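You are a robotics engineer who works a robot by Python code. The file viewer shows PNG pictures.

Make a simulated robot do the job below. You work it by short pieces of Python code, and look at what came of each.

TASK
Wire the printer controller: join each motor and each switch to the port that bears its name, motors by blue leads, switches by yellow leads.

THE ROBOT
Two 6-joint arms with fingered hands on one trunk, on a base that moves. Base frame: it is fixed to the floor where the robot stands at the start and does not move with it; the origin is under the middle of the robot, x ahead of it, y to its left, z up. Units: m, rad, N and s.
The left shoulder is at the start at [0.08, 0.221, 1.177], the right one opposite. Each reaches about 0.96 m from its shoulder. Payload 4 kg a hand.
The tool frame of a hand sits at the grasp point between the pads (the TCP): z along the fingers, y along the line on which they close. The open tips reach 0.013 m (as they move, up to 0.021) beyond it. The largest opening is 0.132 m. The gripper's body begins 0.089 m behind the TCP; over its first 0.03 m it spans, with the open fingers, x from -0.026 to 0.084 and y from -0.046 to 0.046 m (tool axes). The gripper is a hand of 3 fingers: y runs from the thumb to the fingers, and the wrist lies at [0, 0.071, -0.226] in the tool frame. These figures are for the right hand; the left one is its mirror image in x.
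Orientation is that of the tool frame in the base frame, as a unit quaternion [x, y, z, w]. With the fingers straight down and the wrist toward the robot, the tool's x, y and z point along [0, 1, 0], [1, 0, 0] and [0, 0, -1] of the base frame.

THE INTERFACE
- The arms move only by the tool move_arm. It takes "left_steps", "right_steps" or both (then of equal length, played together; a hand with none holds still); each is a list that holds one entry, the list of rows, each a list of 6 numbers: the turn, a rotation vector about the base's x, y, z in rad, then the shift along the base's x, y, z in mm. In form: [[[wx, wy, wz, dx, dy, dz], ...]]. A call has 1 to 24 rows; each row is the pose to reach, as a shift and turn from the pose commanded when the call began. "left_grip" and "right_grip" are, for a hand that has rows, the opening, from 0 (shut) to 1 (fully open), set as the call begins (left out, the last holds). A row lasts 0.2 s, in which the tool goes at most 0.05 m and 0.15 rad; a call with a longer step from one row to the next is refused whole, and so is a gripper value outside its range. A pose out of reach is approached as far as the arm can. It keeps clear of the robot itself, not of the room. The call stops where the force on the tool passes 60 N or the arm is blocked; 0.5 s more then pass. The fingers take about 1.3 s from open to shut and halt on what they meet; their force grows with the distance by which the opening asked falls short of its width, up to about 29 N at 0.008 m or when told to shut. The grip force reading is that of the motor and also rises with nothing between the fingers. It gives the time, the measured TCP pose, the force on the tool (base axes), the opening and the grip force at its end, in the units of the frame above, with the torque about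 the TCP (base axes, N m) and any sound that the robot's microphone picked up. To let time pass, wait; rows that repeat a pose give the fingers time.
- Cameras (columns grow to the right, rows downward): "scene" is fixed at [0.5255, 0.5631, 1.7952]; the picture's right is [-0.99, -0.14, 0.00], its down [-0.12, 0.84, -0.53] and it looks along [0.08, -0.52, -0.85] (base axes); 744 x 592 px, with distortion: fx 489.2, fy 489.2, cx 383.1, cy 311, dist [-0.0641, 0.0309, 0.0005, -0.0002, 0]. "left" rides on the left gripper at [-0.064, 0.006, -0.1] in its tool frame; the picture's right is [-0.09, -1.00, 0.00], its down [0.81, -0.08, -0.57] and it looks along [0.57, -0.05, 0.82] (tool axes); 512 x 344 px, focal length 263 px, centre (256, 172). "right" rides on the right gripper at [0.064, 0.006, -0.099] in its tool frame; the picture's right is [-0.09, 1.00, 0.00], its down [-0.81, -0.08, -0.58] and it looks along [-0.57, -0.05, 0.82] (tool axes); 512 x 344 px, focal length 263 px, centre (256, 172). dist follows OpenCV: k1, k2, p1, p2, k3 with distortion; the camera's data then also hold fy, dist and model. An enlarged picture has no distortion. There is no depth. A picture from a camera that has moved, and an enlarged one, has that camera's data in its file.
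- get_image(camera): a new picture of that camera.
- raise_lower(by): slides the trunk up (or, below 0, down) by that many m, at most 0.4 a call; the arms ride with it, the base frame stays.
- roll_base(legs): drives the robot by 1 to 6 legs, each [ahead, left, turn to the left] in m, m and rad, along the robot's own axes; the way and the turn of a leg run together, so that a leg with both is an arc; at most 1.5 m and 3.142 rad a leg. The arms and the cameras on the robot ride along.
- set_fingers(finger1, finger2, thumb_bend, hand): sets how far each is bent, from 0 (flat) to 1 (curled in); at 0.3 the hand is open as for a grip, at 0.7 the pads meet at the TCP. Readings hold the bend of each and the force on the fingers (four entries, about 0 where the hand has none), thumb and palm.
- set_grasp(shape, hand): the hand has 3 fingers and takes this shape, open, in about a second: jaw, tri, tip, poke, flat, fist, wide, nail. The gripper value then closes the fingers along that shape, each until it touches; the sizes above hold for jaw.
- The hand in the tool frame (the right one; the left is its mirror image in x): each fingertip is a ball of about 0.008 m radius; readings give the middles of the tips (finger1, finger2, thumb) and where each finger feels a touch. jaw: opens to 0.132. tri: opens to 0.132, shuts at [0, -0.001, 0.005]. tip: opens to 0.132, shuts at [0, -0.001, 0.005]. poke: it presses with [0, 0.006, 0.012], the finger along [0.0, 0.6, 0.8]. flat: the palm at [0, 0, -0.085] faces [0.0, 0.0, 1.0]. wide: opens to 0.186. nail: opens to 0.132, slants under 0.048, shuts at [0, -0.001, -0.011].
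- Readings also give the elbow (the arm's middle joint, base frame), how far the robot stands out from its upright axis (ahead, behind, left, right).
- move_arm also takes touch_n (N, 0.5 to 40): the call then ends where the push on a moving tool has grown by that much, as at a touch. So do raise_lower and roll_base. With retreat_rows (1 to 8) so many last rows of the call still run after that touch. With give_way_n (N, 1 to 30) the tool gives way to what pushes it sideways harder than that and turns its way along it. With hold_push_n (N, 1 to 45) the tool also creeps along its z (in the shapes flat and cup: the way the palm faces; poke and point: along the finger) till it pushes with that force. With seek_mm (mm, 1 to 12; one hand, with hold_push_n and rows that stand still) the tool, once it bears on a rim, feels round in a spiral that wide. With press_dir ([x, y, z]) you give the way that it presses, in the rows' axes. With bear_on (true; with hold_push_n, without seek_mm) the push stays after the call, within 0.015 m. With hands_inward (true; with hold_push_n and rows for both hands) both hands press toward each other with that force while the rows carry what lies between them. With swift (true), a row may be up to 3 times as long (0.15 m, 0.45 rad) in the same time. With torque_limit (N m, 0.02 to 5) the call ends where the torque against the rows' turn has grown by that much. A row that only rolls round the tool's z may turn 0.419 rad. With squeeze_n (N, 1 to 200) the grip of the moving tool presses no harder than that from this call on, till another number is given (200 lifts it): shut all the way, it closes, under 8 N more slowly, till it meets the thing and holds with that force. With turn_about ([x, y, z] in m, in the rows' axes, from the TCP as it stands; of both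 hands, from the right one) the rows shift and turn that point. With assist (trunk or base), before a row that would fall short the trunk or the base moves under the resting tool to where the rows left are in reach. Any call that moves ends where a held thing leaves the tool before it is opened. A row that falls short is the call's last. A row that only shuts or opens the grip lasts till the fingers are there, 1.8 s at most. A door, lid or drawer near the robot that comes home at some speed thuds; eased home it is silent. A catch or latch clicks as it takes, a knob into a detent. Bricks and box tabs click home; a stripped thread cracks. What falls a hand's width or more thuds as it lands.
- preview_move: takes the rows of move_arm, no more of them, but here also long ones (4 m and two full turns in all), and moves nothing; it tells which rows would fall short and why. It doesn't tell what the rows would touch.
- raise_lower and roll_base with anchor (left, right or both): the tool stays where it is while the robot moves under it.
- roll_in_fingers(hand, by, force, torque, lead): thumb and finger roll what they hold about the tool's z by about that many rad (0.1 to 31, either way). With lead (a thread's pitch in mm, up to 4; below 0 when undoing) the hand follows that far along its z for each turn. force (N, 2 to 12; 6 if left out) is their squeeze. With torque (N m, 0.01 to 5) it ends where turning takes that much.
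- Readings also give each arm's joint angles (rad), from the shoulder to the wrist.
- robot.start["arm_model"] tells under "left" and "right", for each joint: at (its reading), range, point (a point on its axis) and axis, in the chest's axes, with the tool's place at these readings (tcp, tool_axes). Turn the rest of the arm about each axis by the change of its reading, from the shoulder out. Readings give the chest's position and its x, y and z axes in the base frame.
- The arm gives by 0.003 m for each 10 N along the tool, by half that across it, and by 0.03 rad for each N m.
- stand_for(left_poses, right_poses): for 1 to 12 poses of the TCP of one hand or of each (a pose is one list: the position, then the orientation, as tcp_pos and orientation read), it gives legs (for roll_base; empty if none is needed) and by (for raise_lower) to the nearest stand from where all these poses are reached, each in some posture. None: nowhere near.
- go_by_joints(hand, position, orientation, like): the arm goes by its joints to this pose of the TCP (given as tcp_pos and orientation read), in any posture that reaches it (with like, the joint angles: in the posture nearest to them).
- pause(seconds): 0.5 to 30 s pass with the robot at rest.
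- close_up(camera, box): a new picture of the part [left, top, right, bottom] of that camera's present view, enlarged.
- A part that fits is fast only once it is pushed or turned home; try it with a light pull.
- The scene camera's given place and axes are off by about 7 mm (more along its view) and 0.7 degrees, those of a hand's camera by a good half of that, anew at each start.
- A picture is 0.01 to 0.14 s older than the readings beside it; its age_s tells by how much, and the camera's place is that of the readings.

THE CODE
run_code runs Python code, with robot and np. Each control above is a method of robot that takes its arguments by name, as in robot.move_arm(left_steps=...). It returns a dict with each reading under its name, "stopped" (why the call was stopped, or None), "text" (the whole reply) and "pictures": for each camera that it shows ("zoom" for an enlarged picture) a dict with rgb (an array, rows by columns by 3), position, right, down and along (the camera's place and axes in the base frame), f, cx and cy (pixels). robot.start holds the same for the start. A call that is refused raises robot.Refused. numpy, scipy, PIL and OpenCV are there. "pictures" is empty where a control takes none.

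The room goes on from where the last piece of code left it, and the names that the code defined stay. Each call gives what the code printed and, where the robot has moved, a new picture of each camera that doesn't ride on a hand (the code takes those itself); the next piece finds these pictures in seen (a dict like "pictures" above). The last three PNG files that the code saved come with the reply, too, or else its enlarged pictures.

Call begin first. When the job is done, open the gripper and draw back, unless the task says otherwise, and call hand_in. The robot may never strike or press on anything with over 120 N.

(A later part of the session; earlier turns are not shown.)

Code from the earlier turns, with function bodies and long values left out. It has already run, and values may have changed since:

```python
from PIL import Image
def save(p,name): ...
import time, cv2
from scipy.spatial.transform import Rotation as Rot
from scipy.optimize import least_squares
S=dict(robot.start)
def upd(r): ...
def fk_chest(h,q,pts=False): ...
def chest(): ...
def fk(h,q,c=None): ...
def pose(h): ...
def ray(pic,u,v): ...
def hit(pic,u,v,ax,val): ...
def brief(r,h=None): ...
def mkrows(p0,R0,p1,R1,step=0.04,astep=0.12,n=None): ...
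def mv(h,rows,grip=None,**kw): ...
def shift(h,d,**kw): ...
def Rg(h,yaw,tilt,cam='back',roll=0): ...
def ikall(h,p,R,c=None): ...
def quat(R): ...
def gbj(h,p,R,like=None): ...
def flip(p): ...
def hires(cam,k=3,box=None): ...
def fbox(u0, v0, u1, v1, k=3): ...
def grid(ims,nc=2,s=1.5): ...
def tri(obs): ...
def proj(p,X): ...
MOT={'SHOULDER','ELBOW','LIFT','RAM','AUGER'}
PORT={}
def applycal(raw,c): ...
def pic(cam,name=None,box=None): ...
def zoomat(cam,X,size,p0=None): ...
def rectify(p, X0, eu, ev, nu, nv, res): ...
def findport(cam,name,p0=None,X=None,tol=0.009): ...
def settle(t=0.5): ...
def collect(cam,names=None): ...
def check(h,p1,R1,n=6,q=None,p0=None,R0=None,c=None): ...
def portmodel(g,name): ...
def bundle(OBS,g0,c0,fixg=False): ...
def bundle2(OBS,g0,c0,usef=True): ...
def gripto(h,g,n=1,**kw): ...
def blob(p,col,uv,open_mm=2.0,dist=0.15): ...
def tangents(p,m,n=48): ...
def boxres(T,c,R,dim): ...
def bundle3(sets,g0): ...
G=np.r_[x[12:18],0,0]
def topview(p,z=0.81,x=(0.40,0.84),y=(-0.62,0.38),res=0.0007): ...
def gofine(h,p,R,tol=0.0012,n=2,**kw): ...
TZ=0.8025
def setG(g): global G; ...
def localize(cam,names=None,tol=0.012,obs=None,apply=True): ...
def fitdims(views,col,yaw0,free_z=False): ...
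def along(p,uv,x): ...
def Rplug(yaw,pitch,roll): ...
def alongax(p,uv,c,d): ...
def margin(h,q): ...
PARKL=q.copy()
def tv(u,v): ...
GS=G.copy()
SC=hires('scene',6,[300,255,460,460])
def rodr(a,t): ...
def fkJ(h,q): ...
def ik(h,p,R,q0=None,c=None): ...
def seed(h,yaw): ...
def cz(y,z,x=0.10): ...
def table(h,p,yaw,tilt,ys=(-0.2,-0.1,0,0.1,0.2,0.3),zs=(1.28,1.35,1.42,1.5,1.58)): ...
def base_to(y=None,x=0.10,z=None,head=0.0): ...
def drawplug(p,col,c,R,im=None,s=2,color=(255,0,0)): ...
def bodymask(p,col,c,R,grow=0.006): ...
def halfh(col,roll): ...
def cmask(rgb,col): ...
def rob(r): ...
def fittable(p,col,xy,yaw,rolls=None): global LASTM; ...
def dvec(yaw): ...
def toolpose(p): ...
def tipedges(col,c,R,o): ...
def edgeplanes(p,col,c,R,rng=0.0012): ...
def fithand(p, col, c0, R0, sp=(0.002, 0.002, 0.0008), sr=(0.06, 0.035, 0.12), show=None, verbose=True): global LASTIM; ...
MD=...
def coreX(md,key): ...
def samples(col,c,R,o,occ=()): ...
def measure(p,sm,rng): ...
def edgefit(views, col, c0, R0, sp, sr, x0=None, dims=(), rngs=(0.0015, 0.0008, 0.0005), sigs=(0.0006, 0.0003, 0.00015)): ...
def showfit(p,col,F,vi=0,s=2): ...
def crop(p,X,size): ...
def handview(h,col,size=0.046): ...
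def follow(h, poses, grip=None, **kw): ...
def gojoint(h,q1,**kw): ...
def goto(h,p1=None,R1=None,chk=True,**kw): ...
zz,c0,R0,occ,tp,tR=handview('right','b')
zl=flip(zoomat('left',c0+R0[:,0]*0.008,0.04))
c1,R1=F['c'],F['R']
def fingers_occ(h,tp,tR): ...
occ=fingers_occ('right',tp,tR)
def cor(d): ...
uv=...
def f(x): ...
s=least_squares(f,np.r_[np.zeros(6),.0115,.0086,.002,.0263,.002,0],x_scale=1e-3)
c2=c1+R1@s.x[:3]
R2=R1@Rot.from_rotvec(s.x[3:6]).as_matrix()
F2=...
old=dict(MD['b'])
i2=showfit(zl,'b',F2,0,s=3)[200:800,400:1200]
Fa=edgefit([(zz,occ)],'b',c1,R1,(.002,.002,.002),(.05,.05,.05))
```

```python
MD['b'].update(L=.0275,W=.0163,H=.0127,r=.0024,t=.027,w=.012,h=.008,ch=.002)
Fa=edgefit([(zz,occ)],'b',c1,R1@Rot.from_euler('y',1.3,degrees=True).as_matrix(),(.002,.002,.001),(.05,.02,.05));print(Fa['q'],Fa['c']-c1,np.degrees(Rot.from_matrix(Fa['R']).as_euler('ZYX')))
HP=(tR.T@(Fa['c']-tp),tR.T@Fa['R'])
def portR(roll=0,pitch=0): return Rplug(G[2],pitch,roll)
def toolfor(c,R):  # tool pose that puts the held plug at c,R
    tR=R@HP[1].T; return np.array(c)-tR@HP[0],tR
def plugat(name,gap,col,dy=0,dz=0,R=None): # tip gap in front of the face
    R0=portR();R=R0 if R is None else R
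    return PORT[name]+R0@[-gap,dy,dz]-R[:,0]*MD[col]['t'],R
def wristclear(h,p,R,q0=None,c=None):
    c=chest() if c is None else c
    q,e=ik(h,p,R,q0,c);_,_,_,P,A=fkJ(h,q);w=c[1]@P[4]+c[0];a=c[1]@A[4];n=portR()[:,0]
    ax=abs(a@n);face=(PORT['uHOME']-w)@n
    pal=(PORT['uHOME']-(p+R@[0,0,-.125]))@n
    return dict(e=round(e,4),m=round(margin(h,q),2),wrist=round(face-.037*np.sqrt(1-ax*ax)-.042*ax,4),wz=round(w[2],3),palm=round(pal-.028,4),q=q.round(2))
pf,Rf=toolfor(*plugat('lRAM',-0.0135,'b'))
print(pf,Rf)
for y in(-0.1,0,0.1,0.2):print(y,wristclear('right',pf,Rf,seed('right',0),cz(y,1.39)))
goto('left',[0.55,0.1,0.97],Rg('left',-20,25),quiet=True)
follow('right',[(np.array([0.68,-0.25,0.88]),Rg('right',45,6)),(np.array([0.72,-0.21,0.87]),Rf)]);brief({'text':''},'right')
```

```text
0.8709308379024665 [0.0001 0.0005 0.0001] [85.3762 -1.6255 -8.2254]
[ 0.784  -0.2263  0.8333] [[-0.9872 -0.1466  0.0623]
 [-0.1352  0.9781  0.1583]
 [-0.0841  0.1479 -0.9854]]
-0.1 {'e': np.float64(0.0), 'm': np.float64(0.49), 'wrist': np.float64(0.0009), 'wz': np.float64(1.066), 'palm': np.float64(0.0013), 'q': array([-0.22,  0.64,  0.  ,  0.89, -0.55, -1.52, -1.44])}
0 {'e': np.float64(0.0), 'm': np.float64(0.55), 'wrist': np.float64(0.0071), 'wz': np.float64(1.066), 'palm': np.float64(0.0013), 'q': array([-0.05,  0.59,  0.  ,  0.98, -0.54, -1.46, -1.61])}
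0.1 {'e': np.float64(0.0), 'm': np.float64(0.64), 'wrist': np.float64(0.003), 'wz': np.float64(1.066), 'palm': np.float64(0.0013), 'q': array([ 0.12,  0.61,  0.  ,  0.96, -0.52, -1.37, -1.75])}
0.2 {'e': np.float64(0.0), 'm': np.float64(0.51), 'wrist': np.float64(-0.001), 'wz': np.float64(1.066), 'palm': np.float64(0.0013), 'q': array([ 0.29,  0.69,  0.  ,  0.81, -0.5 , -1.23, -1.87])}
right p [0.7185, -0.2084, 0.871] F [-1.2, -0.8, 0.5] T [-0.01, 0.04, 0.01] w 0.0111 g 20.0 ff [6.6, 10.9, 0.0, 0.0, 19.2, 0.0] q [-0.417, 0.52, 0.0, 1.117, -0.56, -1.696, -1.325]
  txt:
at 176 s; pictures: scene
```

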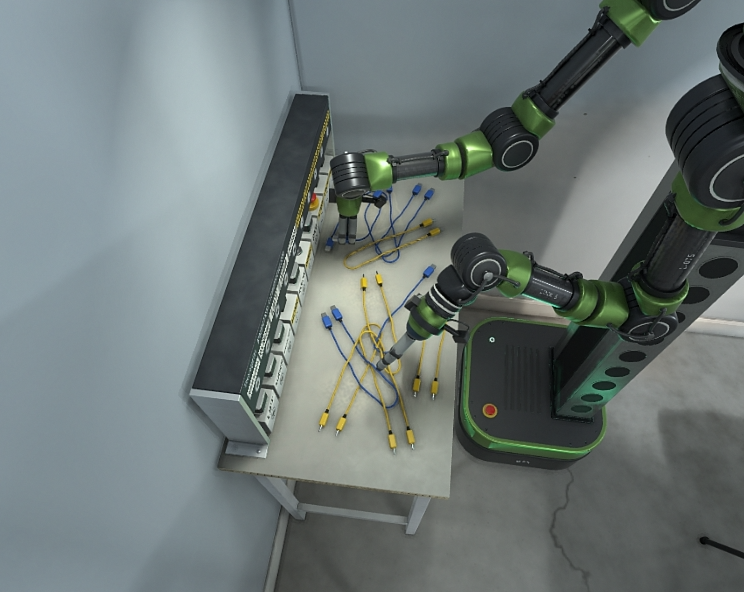

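```python
def scenetop(name='t.png',x=(0.40,0.84),y=(-0.62,0.38),res=0.0007,k=3):
    Xs=np.array([[a,b,0.81] for a in x for b in y]);p0=pic('scene');p0.pop('dist',None);uv=proj(p0,Xs)
    p=hires('scene',k,[uv[:,0].min()-5,uv[:,1].min()-5,uv[:,0].max()+5,uv[:,1].max()+5])
    global SC;SC=p
    Image.fromarray(topview(p,x=x,y=y,res=res)).save(name)
scenetop('a.png',y=(-0.62,0.0),res=0.0005,k=4)
save(flip(hires('right',2)),'b.png')
```

```text
at 176 s; pictures: a.png, b.png
```

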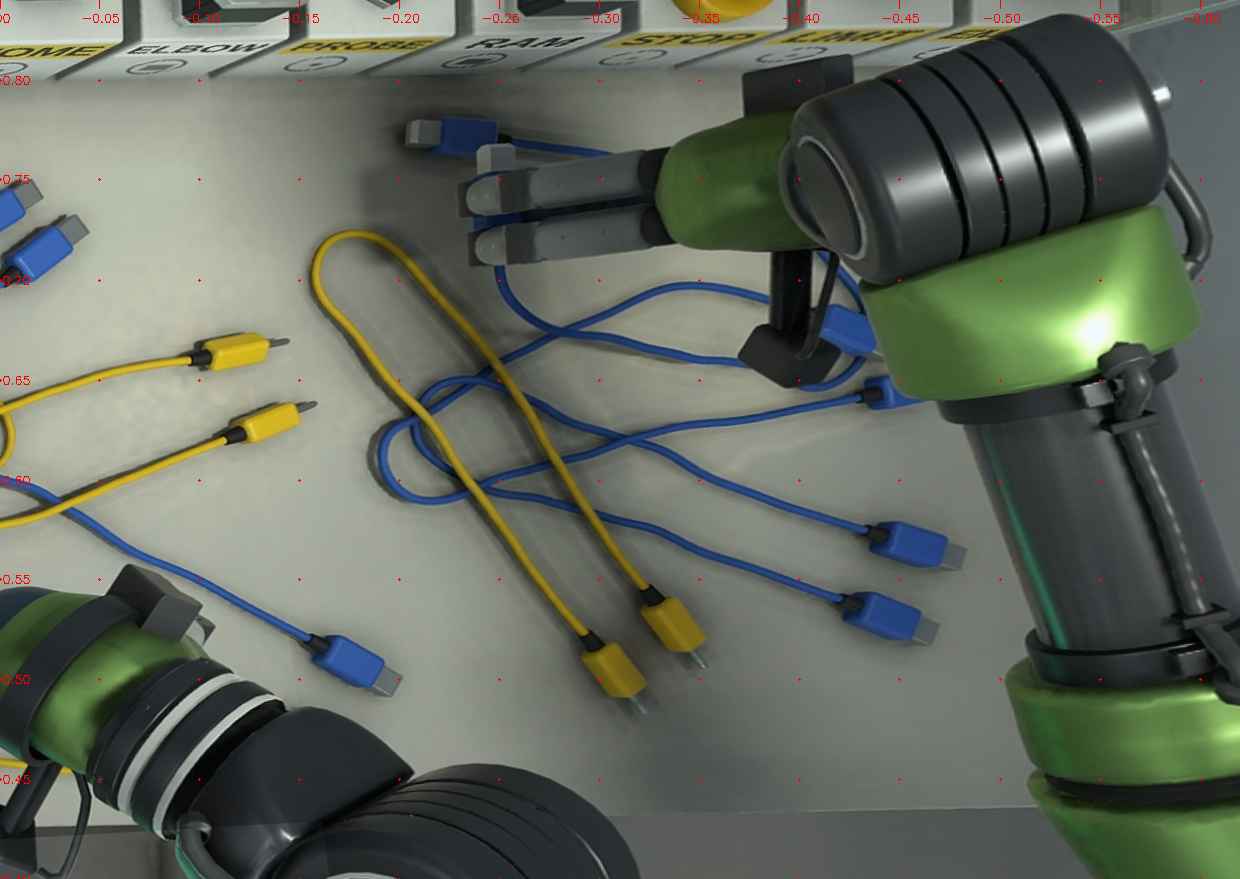

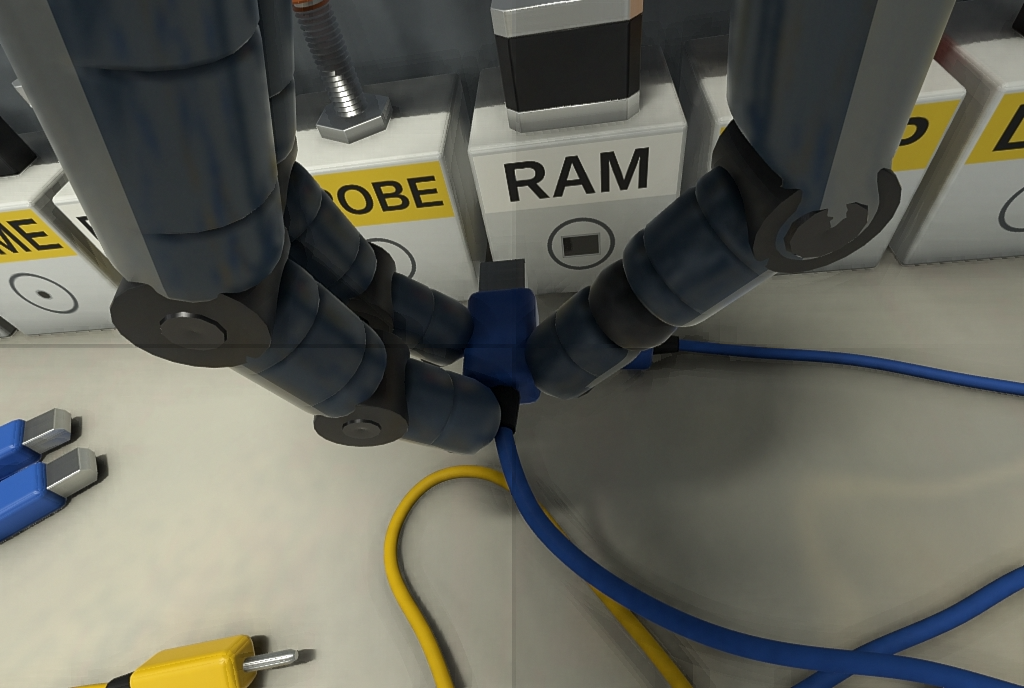

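```python
follow('right',[(np.array([0.70,-0.26,0.95]),Rg('right',15,15)),(np.array([0.69,-0.27,1.03]),Rg('right',20,20))])
r=upd(robot.raise_lower(by=0.15));settle()
for z,t in((1.25,30),(1.32,40),(1.38,50)):
    print(z,t,check('right',[0.66,-0.27,z],Rg('right',20,t)))
goto('right',[0.66,-0.27,1.33],Rg('right',20,45),step=0.025);settle(2)
brief({'text':''})
save(hires('scene',2,[220,20,520,330]),'a.png')
```

```text
1.25 30 (np.float64(0.00016764470811886508), array([-0.4268,  0.2427,  0.    ,  2.1439, -0.7656, -1.83  , -1.7231]))
1.32 40 (np.float64(1.8618763189482186e-06), array([-0.4336,  0.2762,  0.    ,  2.2892, -0.7818, -1.8287, -1.7315]))
1.38 50 (np.float64(4.436553604486304e-06), array([-0.4406,  0.3084,  0.    ,  2.3956, -0.7908, -1.7969, -1.7129]))
right p [0.6607, -0.27, 1.3303] F [0.2, -0.7, -0.3] T [-0.03, 0.01, -0.01] w 0.0107 g 19.7 ff [6.1, 11.2, 0.1, 0.0, 18.3, 0.0] q [-0.436, 0.244, 0.0, 2.339, -0.782, -1.777, -1.684]
  txt: right joints allow a turn about the tool's z of: [0.349, -1.396]
left p [0.553, 0.1025, 1.1233] F [0.3, -0.3, 0.7] T [-0.02, -0.03, 0.02] w 0.1321 g 0.1 ff [0.1, 0.0, 0.1, 0.0, 0.0, 0.0] q [0.108, -0.26, 0.0, 2.309, -0.463, -1.379, -1.936]
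right p [0.6607, -0.2699, 1.3302] F [0.1, -0.1, -0.3] T [0.01, 0.0, -0.01] w 0.0107 g 20.2 ff [5.9, 11.3, 0.1, 0.1, 18.4, 0.0] q [-0.436, 0.244, 0.0, 2.339, -0.782, -1.777, -1.684]
  txt:
at 185 s; pictures: scene, a.png
```

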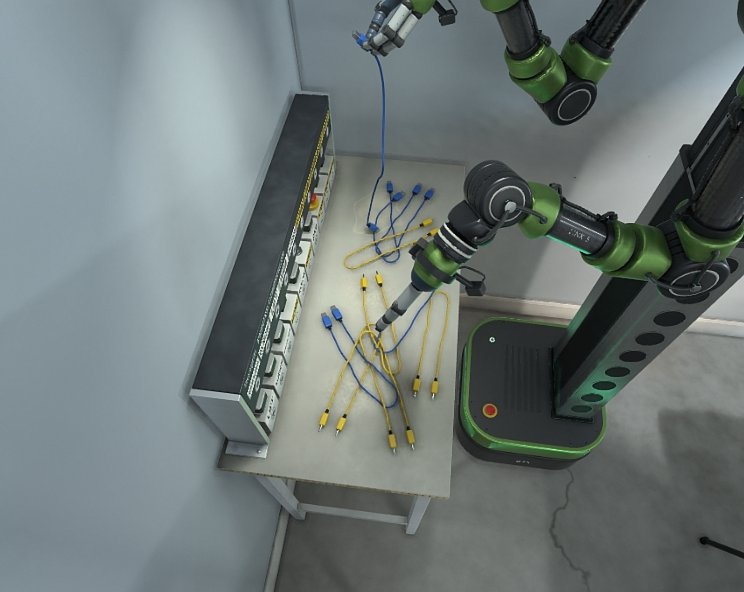

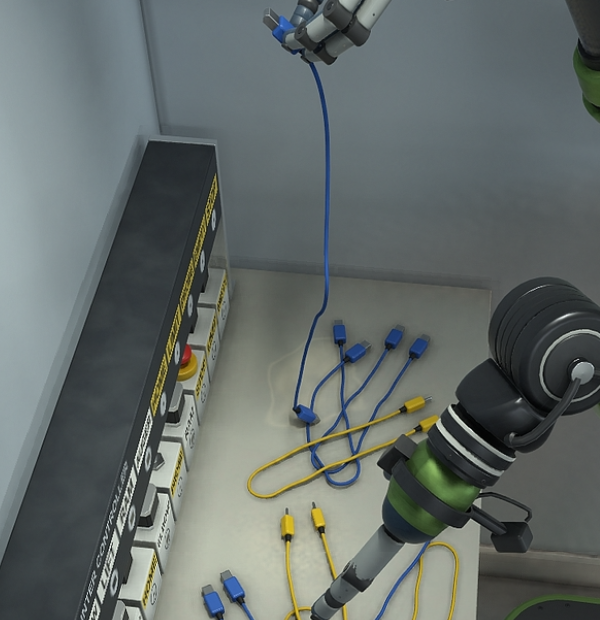

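```python
gojoint('left',np.array([1.0,-0.15,0,2.15,-0.1,-1.6,-1.5]));gojoint('left',PARKL)
goto('right',[0.70,-0.33,1.38],Rg('right',15,50),step=0.02,quiet=True)
r=upd(robot.roll_base(legs=[[0.0,0.26,0.0]],anchor='right'));brief(r);settle(1.5);print(S['robot x, y, heading'])
save(hires('scene',2,[220,20,520,330]),'a.png')
save(flip(pic('left')),'b.png')
```

```text
path lowest z 1.103 max x 0.548
path lowest z 1.043 max x 0.408
left p [0.2702, 0.4868, 1.0411] F [0.9, -0.1, 0.2] T [0.0, -0.01, -0.01] w 0.1321 g 0.1 ff [0.0, 0.1, 0.0, 0.0, 0.0, 0.1] q [1.587, -0.546, 0.0, 2.293, 0.005, -1.751, -1.532]
right p [0.7005, -0.3282, 1.3801] F [-0.5, 0.6, -0.2] T [0.03, -0.02, -0.01] w 0.01 g 20.1 ff [6.5, 11.6, 0.0, 0.0, 18.1, 0.0] q [0.456, 0.384, 0.0, 2.258, -0.094, -1.583, -2.007]
[0.0973, 0.0849, -0.007]
at 203 s; pictures: scene, a.png, b.png
```

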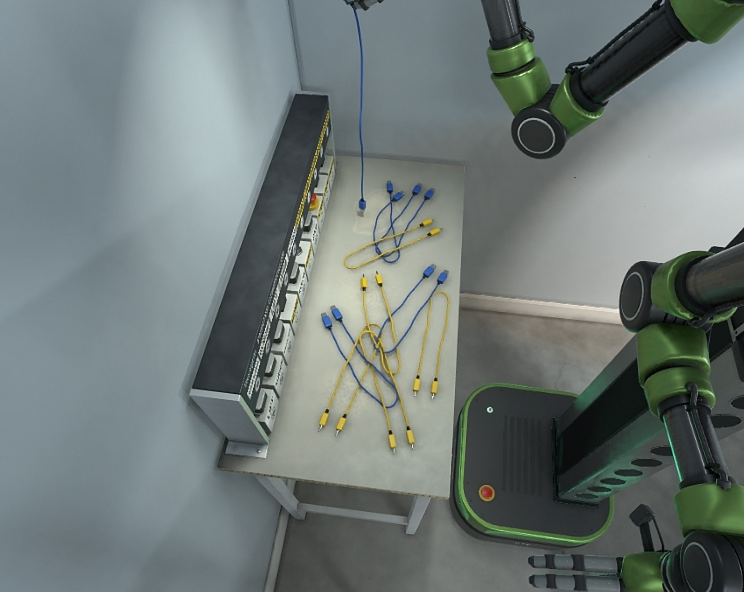

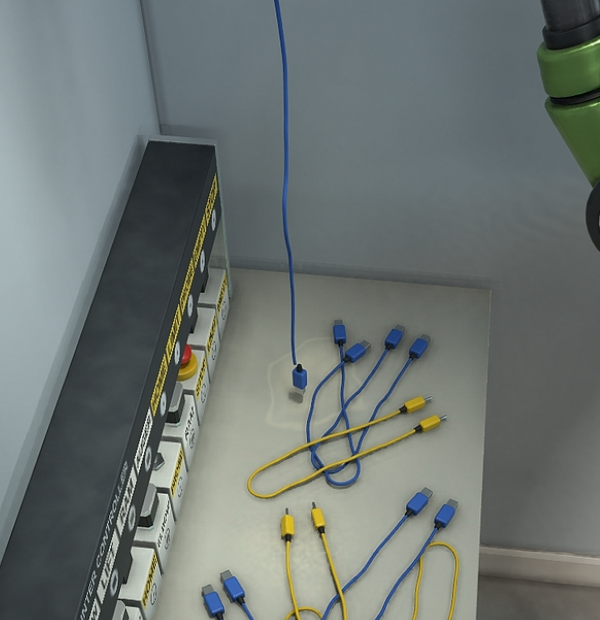

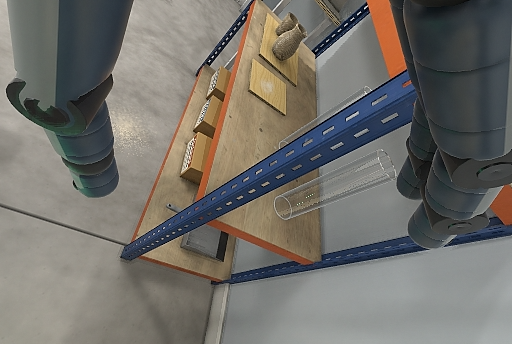

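```python
follow('right',[(np.array([0.71,-0.28,1.34]),Rg('right',15,45)),(np.array([0.72,-0.14,1.20]),Rg('right',15,30))],step=0.02)
r=upd(robot.raise_lower(by=-0.05))
follow('right',[(np.array([0.72,-0.02,1.07]),Rg('right',15,20))],step=0.02)
r=upd(robot.raise_lower(by=-0.08))
follow('right',[(np.array([0.72,0.07,0.91]),Rg('right',10,10))],step=0.02)
r=upd(robot.roll_base(legs=[[0.0,0.22,0.007]],anchor='right'));brief(r);settle();print(S['robot x, y, heading'],S['chest position'])
save(flip(hires('right',2)),'b.png')
```

```text
right p [0.7185, -0.0362, 1.0793] F [-0.1, 0.1, 0.6] T [0.04, 0.0, 0.02] w 0.0 g 11.8 ff [0.1, 0.0, 0.0, 0.0, 0.0, 0.1] q [-0.326, 0.286, 0.0, 1.731, -0.717, -1.667, -1.578]
STOPPED: stopped in row 8 (right hand): the held thing left the tool; the commanded pose is now the measured one
  txt: right joints allow a turn about the tool's z of: [0.524, -1.396] | heard: thud, thud | stopped in row 8 (right hand): the held thing left the tool; the commanded pose is now the measured one
Traceback (most recent call last):
  File "code48", line 4, in <module>
    follow('right',[(np.array([0.72,-0.02,1.07]),Rg('right',15,20))],step=0.02)
    ~~~~~~^^^^^^^^^^^^^^^^^^^^^^^^^^^^^^^^^^^^^^^^^^^^^^^^^^^^^^^^^^^^^^^^^^^^^
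  File "code39", line 18, in follow
    if r['stopped'] or 'out of reach' in r['text']: brief(r,h);raise RuntimeError('move ended early')
                                                               ^^^^^^^^^^^^^^^^^^^^^^^^^^^^^^^^^^^^^^
RuntimeError: move ended early
at 212 s; pictures: scene
```

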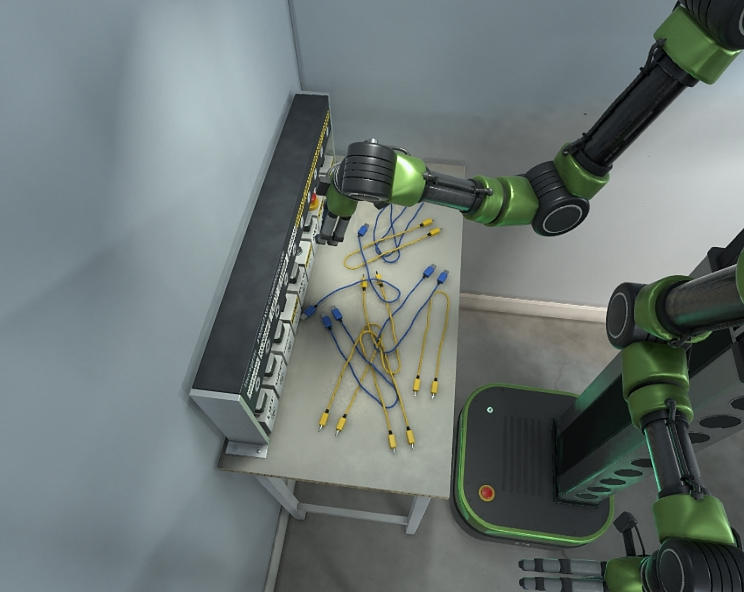

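```python
gripto('right',1.0,squeeze_n=8)
goto('right',[0.69,-0.02,0.92],Rg('right',15,10));settle()
localize('right')
save(flip(hires('right',2)),'b.png')
scenetop('a.png')
```

```text
right p [0.6903, -0.0195, 0.9179] F [-0.9, -0.3, -0.1] T [0.0, -0.02, -0.02] w 0.1323 g 0.1 ff [0.0, 0.0, 0.0, 0.0, 0.1, 0.0] q [-0.372, 0.297, 0.0, 1.278, -0.71, -1.51, -1.384]
  txt: right joints allow a turn about the tool's z of: [4.538, -1.396]
loc 4 ports; d [ 0.0013 -0.0042  0.0011  0.0013  0.0002 -0.0111 -0.0008] med res mm 0.058
at 215 s; pictures: scene, b.png, a.png
```

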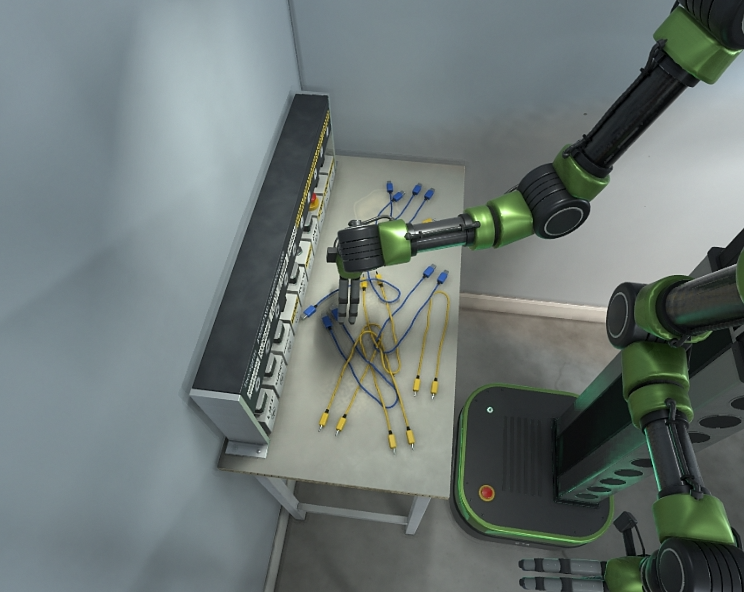

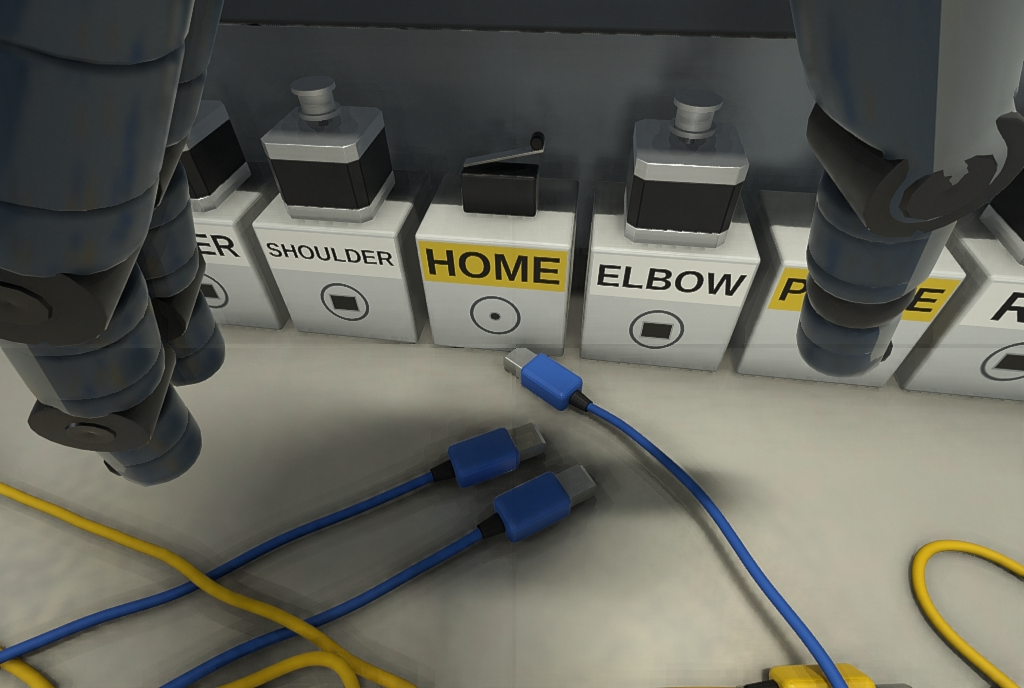

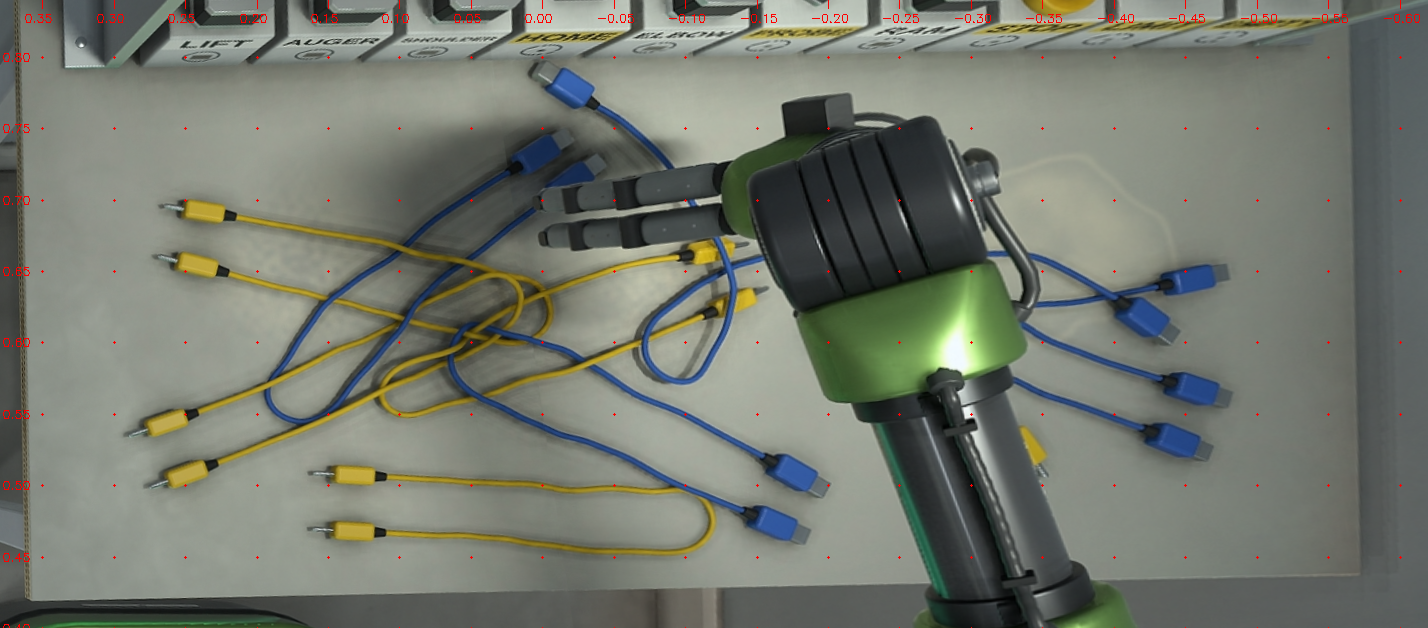

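```python
def scene_fix(p):
    # carry the scene camera from the frame in which it was calibrated to the present odometry frame
    Rz=Rot.from_euler('z',G[2]-GS[2]).as_matrix();o0=np.r_[GS[:2],0];o1=np.r_[G[:2],0]
    p.update(position=Rz@(p['position']-o0)+o1,right=Rz@p['right'],down=Rz@p['down'],along=Rz@p['along']);return p
_pic=pic
def pic(cam,name=None,box=None):
    p=_pic(cam,name,box)
    return scene_fix(p) if cam=='scene' else p
def findport(cam,name,p0=None,X=None,tol=0.009):
    X=PORT[name] if X is None else X
    p=zoomat(cam,X,0.05,p0)
    if p is None:return None
    res=0.0001;N=400;R0=portR()
    im=rectify(p,X,-R0[:,1],[0,0,-1],N,N,res); g=cv2.GaussianBlur(im.astype(np.float32).mean(2),(0,0),1)
    c=g[100:300,100:300]; hi=np.percentile(c,75); lo=np.percentile(c,1)
    m=(g<lo+0.35*(hi-lo)).astype(np.uint8)
    n,lab,st,cen=cv2.connectedComponentsWithStats(m)
    W,H,fill=(132,93,.93) if name[1:] in MOT else (47,46,.68)
    best=None
    for k in range(1,n):
        w,h,a=st[k,2],st[k,3],st[k,4]
        if abs(w-W)<.05*W+4 and abs(h-H)<.05*H+4 and a>fill*w*h*.97 and np.linalg.norm(cen[k]-199.5)*res<tol: best=k
    if best is None:return None
    Xp=X-R0[:,1]*(cen[best][0]-199.5)*res+np.array([0,0,-1])*(cen[best][1]-199.5)*res
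    u,v=proj(p,Xp)
    return dict(name=name,X=Xp,raw=p['raw'],xy=np.array([(u-p['cx'])/p['f'],(v-p['cy'])/p['f']]),size=st[best,2:4]*res,im=im,o=p['position'])
o=collect('right');print([x['size'] for x in o]);localize('right',obs=o);print(G)
goto('right',[0.62,0.05,0.95],Rg('right',15,25),quiet=True);settle()
localize('right');print(G)
scenetop('a.png')
```

```text
[('lSHOULDER', [3.5, 1.1]), ('lHOME', [3.0, 1.1]), ('lELBOW', [2.7, 1.1])]
[array([0.0131, 0.009 ]), array([0.0047, 0.0046]), array([0.0131, 0.009 ])]
loc 3 ports; d [-0.0009  0.0028  0.0006  0.0019  0.0002 -0.0004 -0.0003] med res mm 0.013
[ 0.8038 -0.1461  0.023   0.078   0.9786  0.8265  0.      0.    ]
loc 10 ports; d [ 0.0005 -0.0002  0.0009 -0.0001  0.0003 -0.0004 -0.0006] med res mm 0.015
[ 0.8043 -0.1463  0.0239  0.078   0.9786  0.8265  0.      0.    ]
at 217 s; pictures: scene, a.png
```

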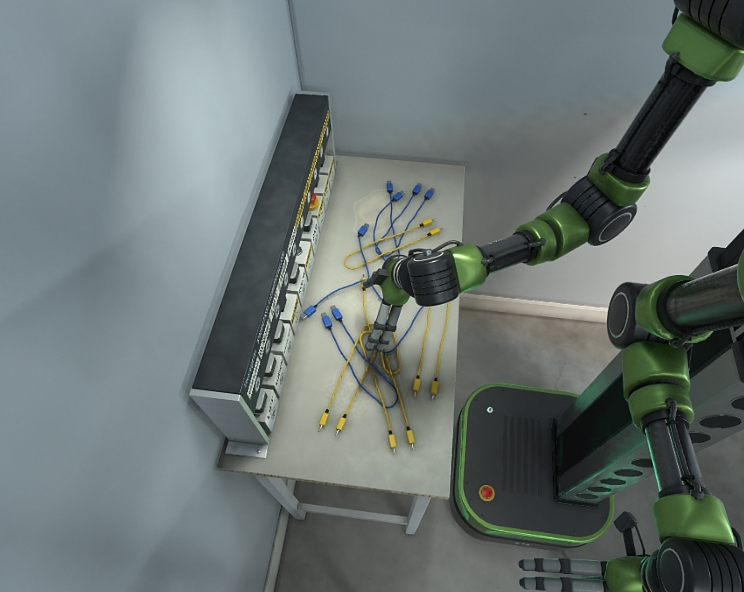

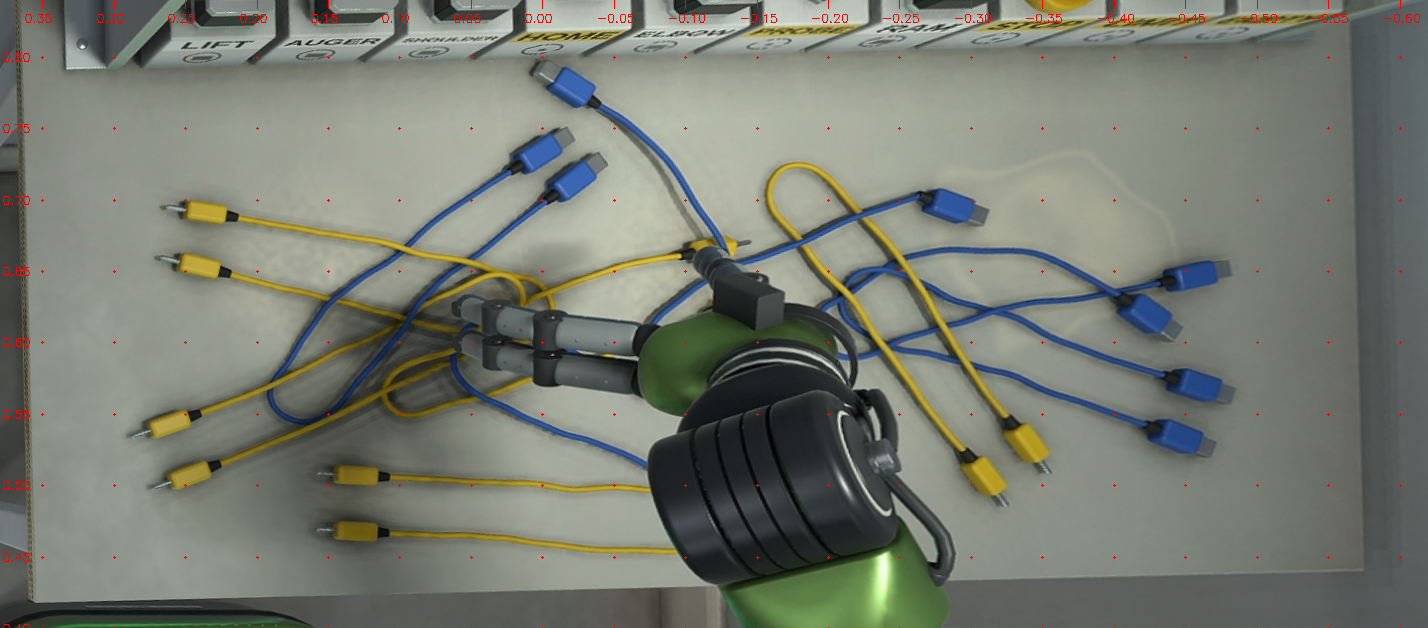

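```python
PARK={'right':np.array([0.1,-0.85,0,2.2,0,-1.6,-1.5]),'left':np.array([0.1,-0.85,0,2.2,0,-1.6,-1.5])}
READY={'right':np.array([0.0,-0.1,0,2.15,-0.5,-1.5,-1.6]),'left':np.array([0.0,-0.1,0,2.15,-0.5,-1.5,-1.6])}
for hh in PARK:
    for q in (PARK[hh],READY[hh]):
        p,R,P=fk(hh,q);print(hh,p,P[3],P[5])
gripto('right',0.4)
gojoint('right',READY['right']);gojoint('right',PARK['right']);brief({'text':''},'right');print(S['stands out'])
gojoint('left',np.array([1.3,-0.25,0,2.2,-0.1,-1.7,-1.5]))
table('left',[0.698,-0.28,0.816],-104,4,ys=(-0.25,-0.2,-0.15,-0.1,0,0.1))
table('left',PORT['lSHOULDER']-[.02,0,0],-6,4,ys=(-0.25,-0.2,-0.15,-0.1,0,0.1))
```

```text
right [ 0.2054 -0.0507  0.926 ] [-0.0808 -0.1123  1.2504] [ 0.2431 -0.1459  1.1392]
right [ 0.6157 -0.1651  1.0726] [ 0.175  -0.1388  1.15  ] [ 0.4957 -0.14    1.2748]
left [0.2066 0.2147 0.926 ] [-0.0793  0.2782  1.2504] [0.2449 0.3095 1.1391]
left [0.6176 0.326  1.0727] [0.1767 0.3029 1.1501] [0.4975 0.3017 1.2748]
path lowest z 0.969 max x 0.632
path lowest z 0.924 max x 0.571
right p [0.2037, -0.0529, 0.9252] F [0.2, -0.6, 0.0] T [0.02, -0.03, -0.02] w 0.0535 g 0.1 ff [0.0, 0.0, 0.0, 0.0, 0.0, 0.1] q [0.127, -0.864, 0.0, 2.204, -0.003, -1.585, -1.525]
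  txt: 
[0.29, 0.29, 0.441, 0.301]
path lowest z 0.999 max x 0.334
left [ 0.698 -0.28   0.816] -104 4   y: (-0.25, -0.2, -0.15, -0.1, 0, 0.1)
1.28  0.08  0.17  0.26  0.34  0.44    - 
1.35  0.10  0.20  0.30  0.40    -     - 
1.42  0.12  0.24  0.36  0.41    -     - 
1.5  0.17  0.35 -0.09    -     -     - 
1.58    -     -     -     -     -     - 
left [0.779 0.088 0.827] -6 4   y: (-0.25, -0.2, -0.15, -0.1, 0, 0.1)
1.28  0.39  0.33  0.28  0.24  0.18  0.19
1.35  0.54  0.48  0.43  0.39  0.34  0.09
1.42  0.51  0.53  0.51  0.46  0.15    - 
1.5    -     -     -     -     -     - 
1.58    -     -     -     -     -     -
at 227 s; pictures: scene
```

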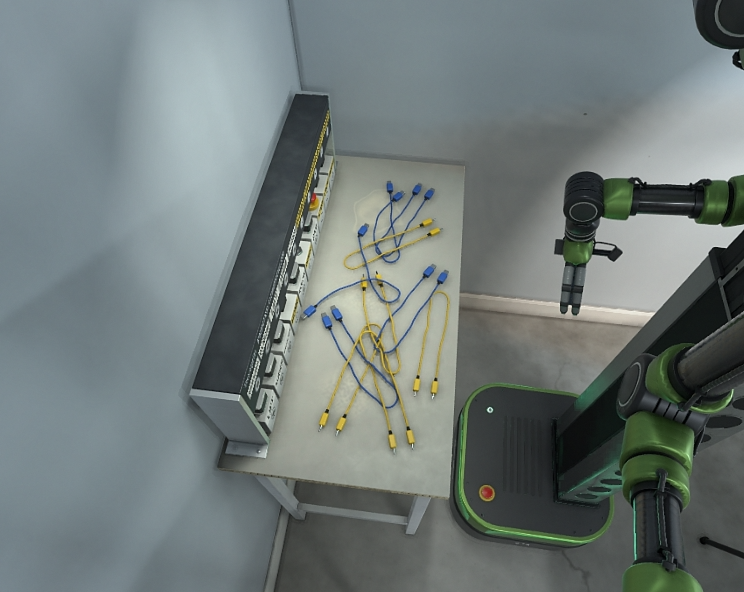

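```python
base_to(-0.14,z=1.41)
gojoint('left',READY['left'])
gripto('left',1.0)
goto('left',[0.66,-0.15,0.93],Rg('left',-25,20),quiet=True);settle();localize('left')
def tableplug(h,col,xy,yaw,show=None):
    p0=pic(h);zz=flip(zoomat(h,np.r_[xy[:2],TZ+.006],0.062,p0));tp,tR=toolpose(p0);occ=fingers_occ(h,tp,tR)
    c,R=fittable(zz,col,xy,yaw)
    F=edgefit([(zz,occ)],col,c,R,(.002,.002,.0004),(.05 if col=='b' else .2,.02,.08))
    e=np.degrees(Rot.from_matrix(F['R']).as_euler('ZYX'));print('edge fit q %.2f'%F['q'],F['c'],'yaw,pitch(down),roll',e.round(1))
    global LASTIM;LASTIM=showfit(zz,col,F,s=1.5)
    if show:Image.fromarray(LASTIM).save(show)
    return F['c'],F['R'],e[0]
def hover(h,xy,yaw,tilt=5,z=0.852,grip=0.34,back=0.007):
    p=np.r_[xy[:2],z]-back*dvec(yaw);R=Rg(h,yaw,tilt)
    p0,R0=pose(h)
    goto(h,[p[0],p[1],max(0.885,min(p0[2],0.92))],R,grip=grip,quiet=True)
    gofine(h,p,R,tol=0.003,n=1)
hover('left',[0.696,-0.287],-104)
c,Rp,yw=tableplug('left','b',[0.696,-0.287],-104,'a.png')
```

```text
base [0.1041, -0.14, 0.001] chest z 1.4098 out [0.311, 0.29, 0.563, 0.301]
path lowest z 0.914 max x 0.622
loc 9 ports; d [-0.002   0.0003 -0.0042  0.0005 -0.0016  0.0001  0.0002] med res mm 0.01
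plug [ 0.6956 -0.2835  0.8086] yaw -111.1 roll -0.8 pitch -0.2 res mm 0.15
edge fit q 0.80 [ 0.6957 -0.2833  0.8086] yaw,pitch(down),roll [-111.     1.5   -2.9]
at 244 s; pictures: scene, a.png
```

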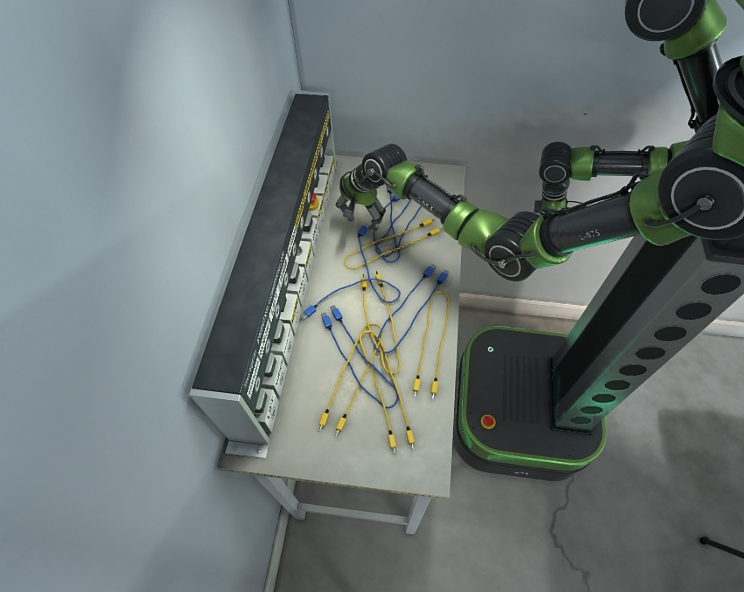

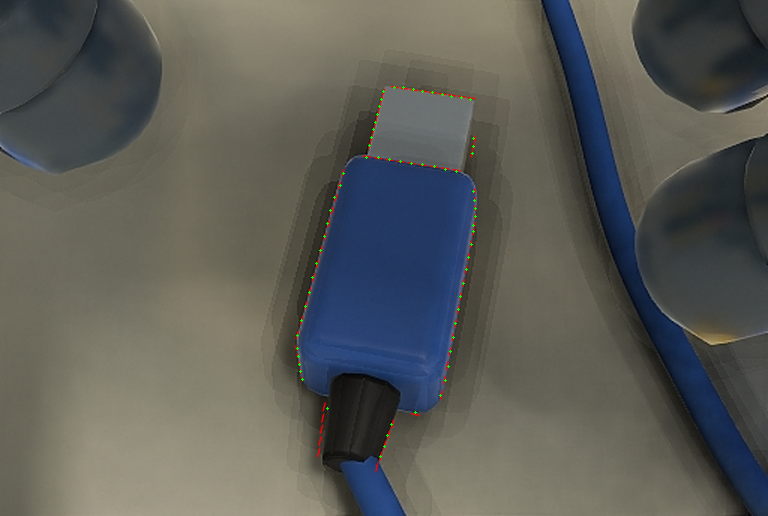

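```python
def descend(h,c,Rp,yaw,col,tilt=5,back=0.0072,side=0.0,openmm=None,roll=0):
    R=Rg(h,yaw,tilt,roll=roll);tgt=c-back*dvec(yaw)+side*R[:,1];tgt[2]=TZ+0.0305
    gripto(h,(openmm or (25 if col=='b' else 22))/132)
    gofine(h,tgt,R,tol=0.0007,n=3)
    r=mv(h,[[0,0,0,0,0,-1.5*k] for k in range(1,16)],touch_n=2);settle()
    print('down: err',((pose(h)[0]-tgt)[:2]*1000).round(1),'z-TZ %.1f'%((pose(h)[0][2]-TZ)*1000),'F',S[h+'_mean force'],S[h+'_finger forces'],'touched' if r['stopped'] else 'NO TOUCH')
def gstate(h): print('t',S['time_s'],'w',S[h+'_width'],'ff',S[h+'_finger forces'],'tips',S[h+'_fingertips'],'touch',S.get(h+'_touch'))
def hpstr(h):
    c,R=HP;R0=Rg(h,0,0);Rr=R0@R;e=np.degrees(Rot.from_matrix(Rr).as_euler('ZYX'))
    return 'in hand: fwd,left,up %s yaw %.1f pitch(down) %.1f roll %.1f'%(((R0@c)*1000).round(1),*e)
def inhand(h,col,first=False,show=None):
    global HP,LASTIM
    zz,c0,R0,occ,tp,tR=handview(h,col)
    if first:
        sp=(.002,.002,.0006);sr=(.12 if col=='b' else .5,.025,.12)
        starts=[[0,dy,0,ro,0,ya] for ro in((-.08,.08) if col=='b' else(-.5,0,.5)) for ya in(-.08,0,.08) for dy in(-.001,.001)]
    else:
        sp=(.001,.001,.0005);sr=(.06 if col=='b' else .2,.02,.05);starts=[np.zeros(6),[0,0,0,.03,0,.03],[0,0,0,-.03,0,-.03]]
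    Fs=[edgefit([(zz,occ)],col,c0,R0,sp,sr,x0=x0) for x0 in starts]
    F=max(Fs,key=lambda F:F['tot']);HP=(tR.T@(F['c']-tp),tR.T@F['R'])
    print('q %.2f n %d'%(F['q'],F['n']),hpstr(h));LASTIM=showfit(zz,col,F,s=1.5)
    if show:Image.fromarray(LASTIM).save(show)
    return F
def close(h,c,Rp,col,sq=6):
    global HP
    tp,tR=pose(h);r=gripto(h,0.0,squeeze_n=sq);settle();gstate(h)
    cl=tR.T@(c-tp);cl[1]=0.0005;HP=(cl,tR.T@Rp)
    return inhand(h,col,first=True)
h='left'
descend(h,c,Rp,yw,'b');F=close(h,c,Rp,'b',6);ims=[LASTIM]
mv(h,[[0,0,0,0,0,3*k] for k in range(1,5)])
for t in(1,30,30):
    settle(t);gstate(h);inhand(h,'b');ims.append(LASTIM)
Image.fromarray(grid(ims,2,1)).save('a.png')
```

```text
down: err [0.5 2.7] z-TZ 14.8 F [-0.3, 0.46, 1.52] [2.3, 0.1, 0.0, 0.1, 0.0, 0.0] touched
t 255.5 w 0.01 ff [3.6, 3.4, 0.0, 0.1, 6.2, 0.0] tips [[-0.0123, 0.0113, 0.0052], [0.0111, 0.0144, 0.0056], [-0.0004, -0.0127, 0.0034]] touch [[-0.0125, 0.0069, 0.0084], [0.0111, 0.0088, 0.0045], [0.0009, -0.0068, 0.0044]]
q 0.83 n 48 in hand: fwd,left,up [ 7.5 -1.6 -8.7] yaw 6.3 pitch(down) 4.2 roll 3.5
t 257.7 w 0.0095 ff [2.2, 3.5, 0.1, 0.0, 5.9, 0.0] tips [[-0.0123, 0.0113, 0.0052], [0.0124, 0.0165, 0.0058], [-0.0004, -0.0127, 0.0034]] touch [[-0.0108, 0.0059, 0.0071], [0.0112, 0.0099, 0.005], [0.0012, -0.0064, 0.0049]]
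q 0.89 n 52 in hand: fwd,left,up [ 7.7 -1.7 -8.8] yaw 6.4 pitch(down) 3.5 roll 4.2
t 287.7 w 0.0095 ff [2.1, 3.4, 0.1, 0.0, 5.8, 0.0] tips [[-0.0123, 0.0113, 0.0052], [0.0124, 0.0165, 0.0058], [-0.0004, -0.0127, 0.0034]] touch [[-0.011, 0.0058, 0.0072], [0.0108, 0.0099, 0.0053], [0.001, -0.0068, 0.0043]]
q 0.87 n 51 in hand: fwd,left,up [ 7.7 -1.7 -8.9] yaw 6.4 pitch(down) 3.3 roll 4.1
t 317.7 w 0.0095 ff [2.1, 3.3, 0.0, 0.0, 5.9, 0.1] tips [[-0.0123, 0.0113, 0.0052], [0.0124, 0.0165, 0.0058], [-0.0004, -0.0127, 0.0034]] touch [[-0.0112, 0.006, 0.0079], [0.0105, 0.0103, 0.0049], [0.0007, -0.0074, 0.0052]]
q 0.87 n 51 in hand: fwd,left,up [ 7.7 -1.7 -8.9] yaw 6.4 pitch(down) 3.2 roll 4.2
at 318 s; pictures: scene, a.png
```

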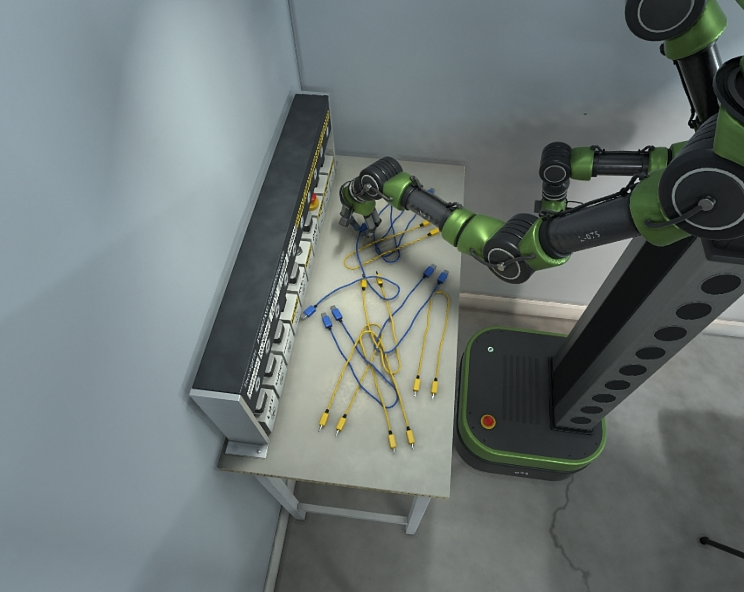

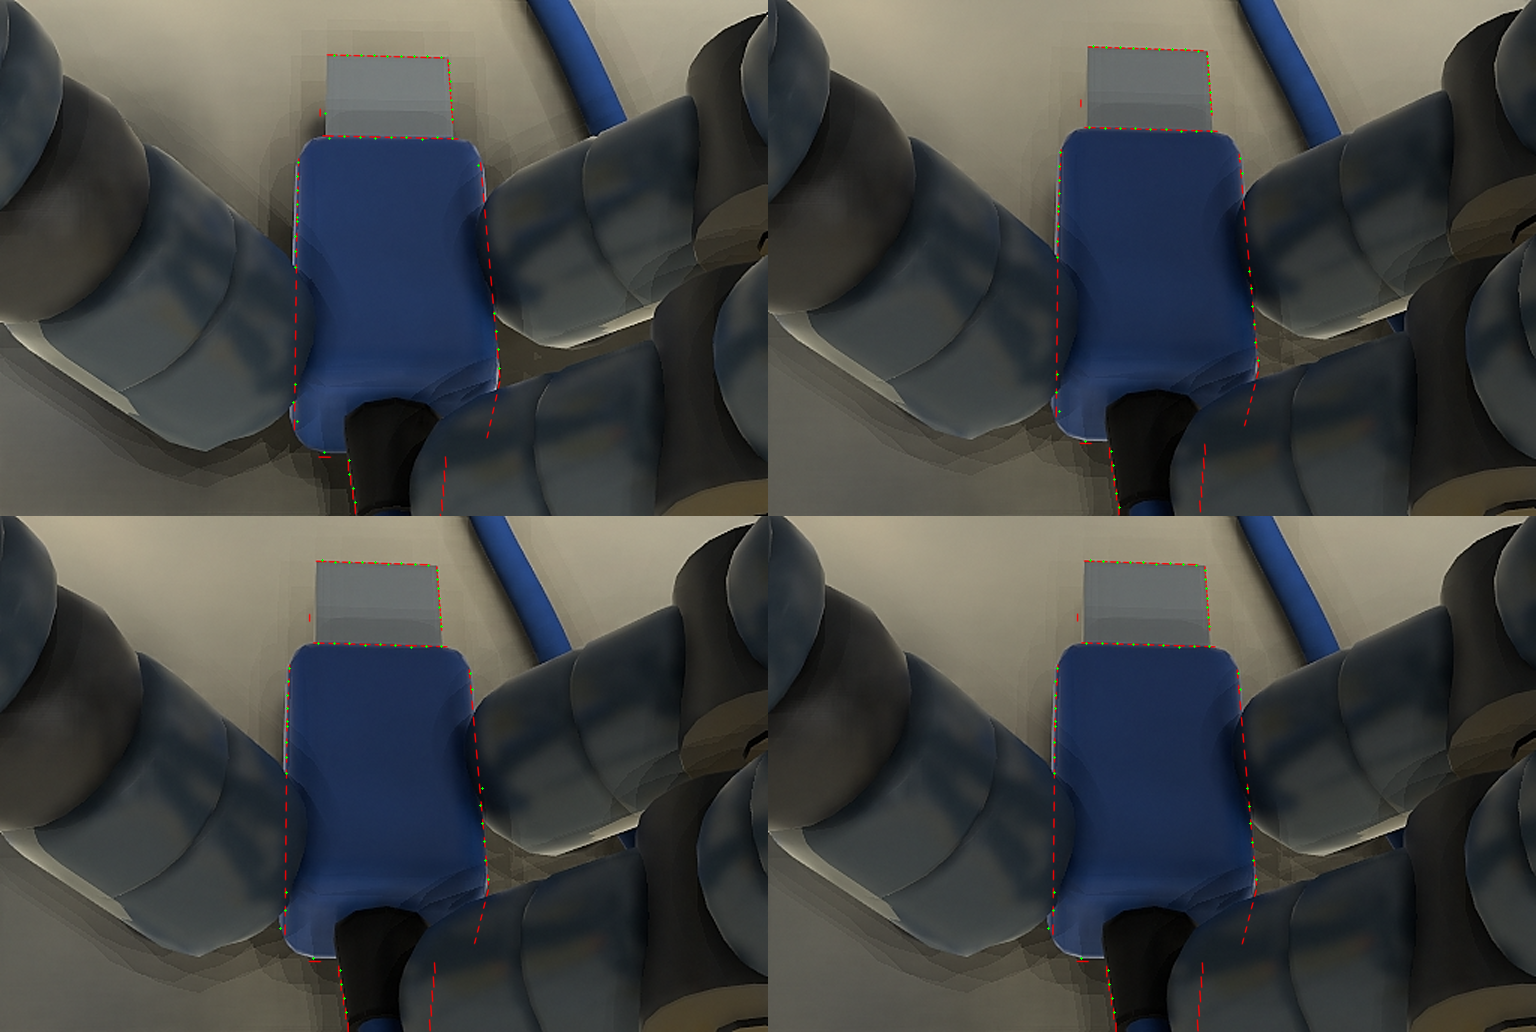

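```python
def trunk(z):
    d=float(z-S['chest position'][2])
    if abs(d)>0.005:
        r=upd(robot.raise_lower(by=d))
        if r['stopped']:brief(r);raise RuntimeError('trunk stopped')
follow(h,[(np.array([0.70,-0.27,0.87]),Rg(h,-100,5)),(np.array([0.69,-0.18,0.98]),Rg(h,-40,10))],step=0.02,astep=0.1);settle();gstate(h);inhand(h,'b')
trunk(1.58)
follow(h,[(np.array([0.72,-0.10,1.28]),Rg(h,-20,35))],step=0.02,astep=0.1);settle();gstate(h);inhand(h,'b',show='a.png')
```

```text
t 321.5 w 0.0095 ff [2.0, 3.6, 0.0, 0.1, 5.9, 0.0] tips [[-0.0123, 0.0113, 0.0052], [0.0124, 0.0165, 0.0058], [-0.0004, -0.0127, 0.0034]] touch [[-0.0109, 0.0051, 0.0083], [0.011, 0.01, 0.0055], [0.0004, -0.0056, 0.0058]]
q 0.84 n 52 in hand: fwd,left,up [ 7.8 -1.6 -8.6] yaw 6.2 pitch(down) 2.7 roll 5.2
t 326.8 w 0.0092 ff [2.1, 3.4, 0.0, 0.0, 5.9, 0.0] tips [[-0.0123, 0.0113, 0.0052], [0.0124, 0.0165, 0.0058], [-0.0004, -0.0127, 0.0034]] touch [[-0.0109, 0.0052, 0.0079], [0.0106, 0.01, 0.0043], [0.0007, -0.0061, 0.0053]]
q 0.86 n 52 in hand: fwd,left,up [ 7.9 -1.6 -8.3] yaw 6.0 pitch(down) 4.6 roll 5.1
at 327 s; pictures: scene, a.png
```

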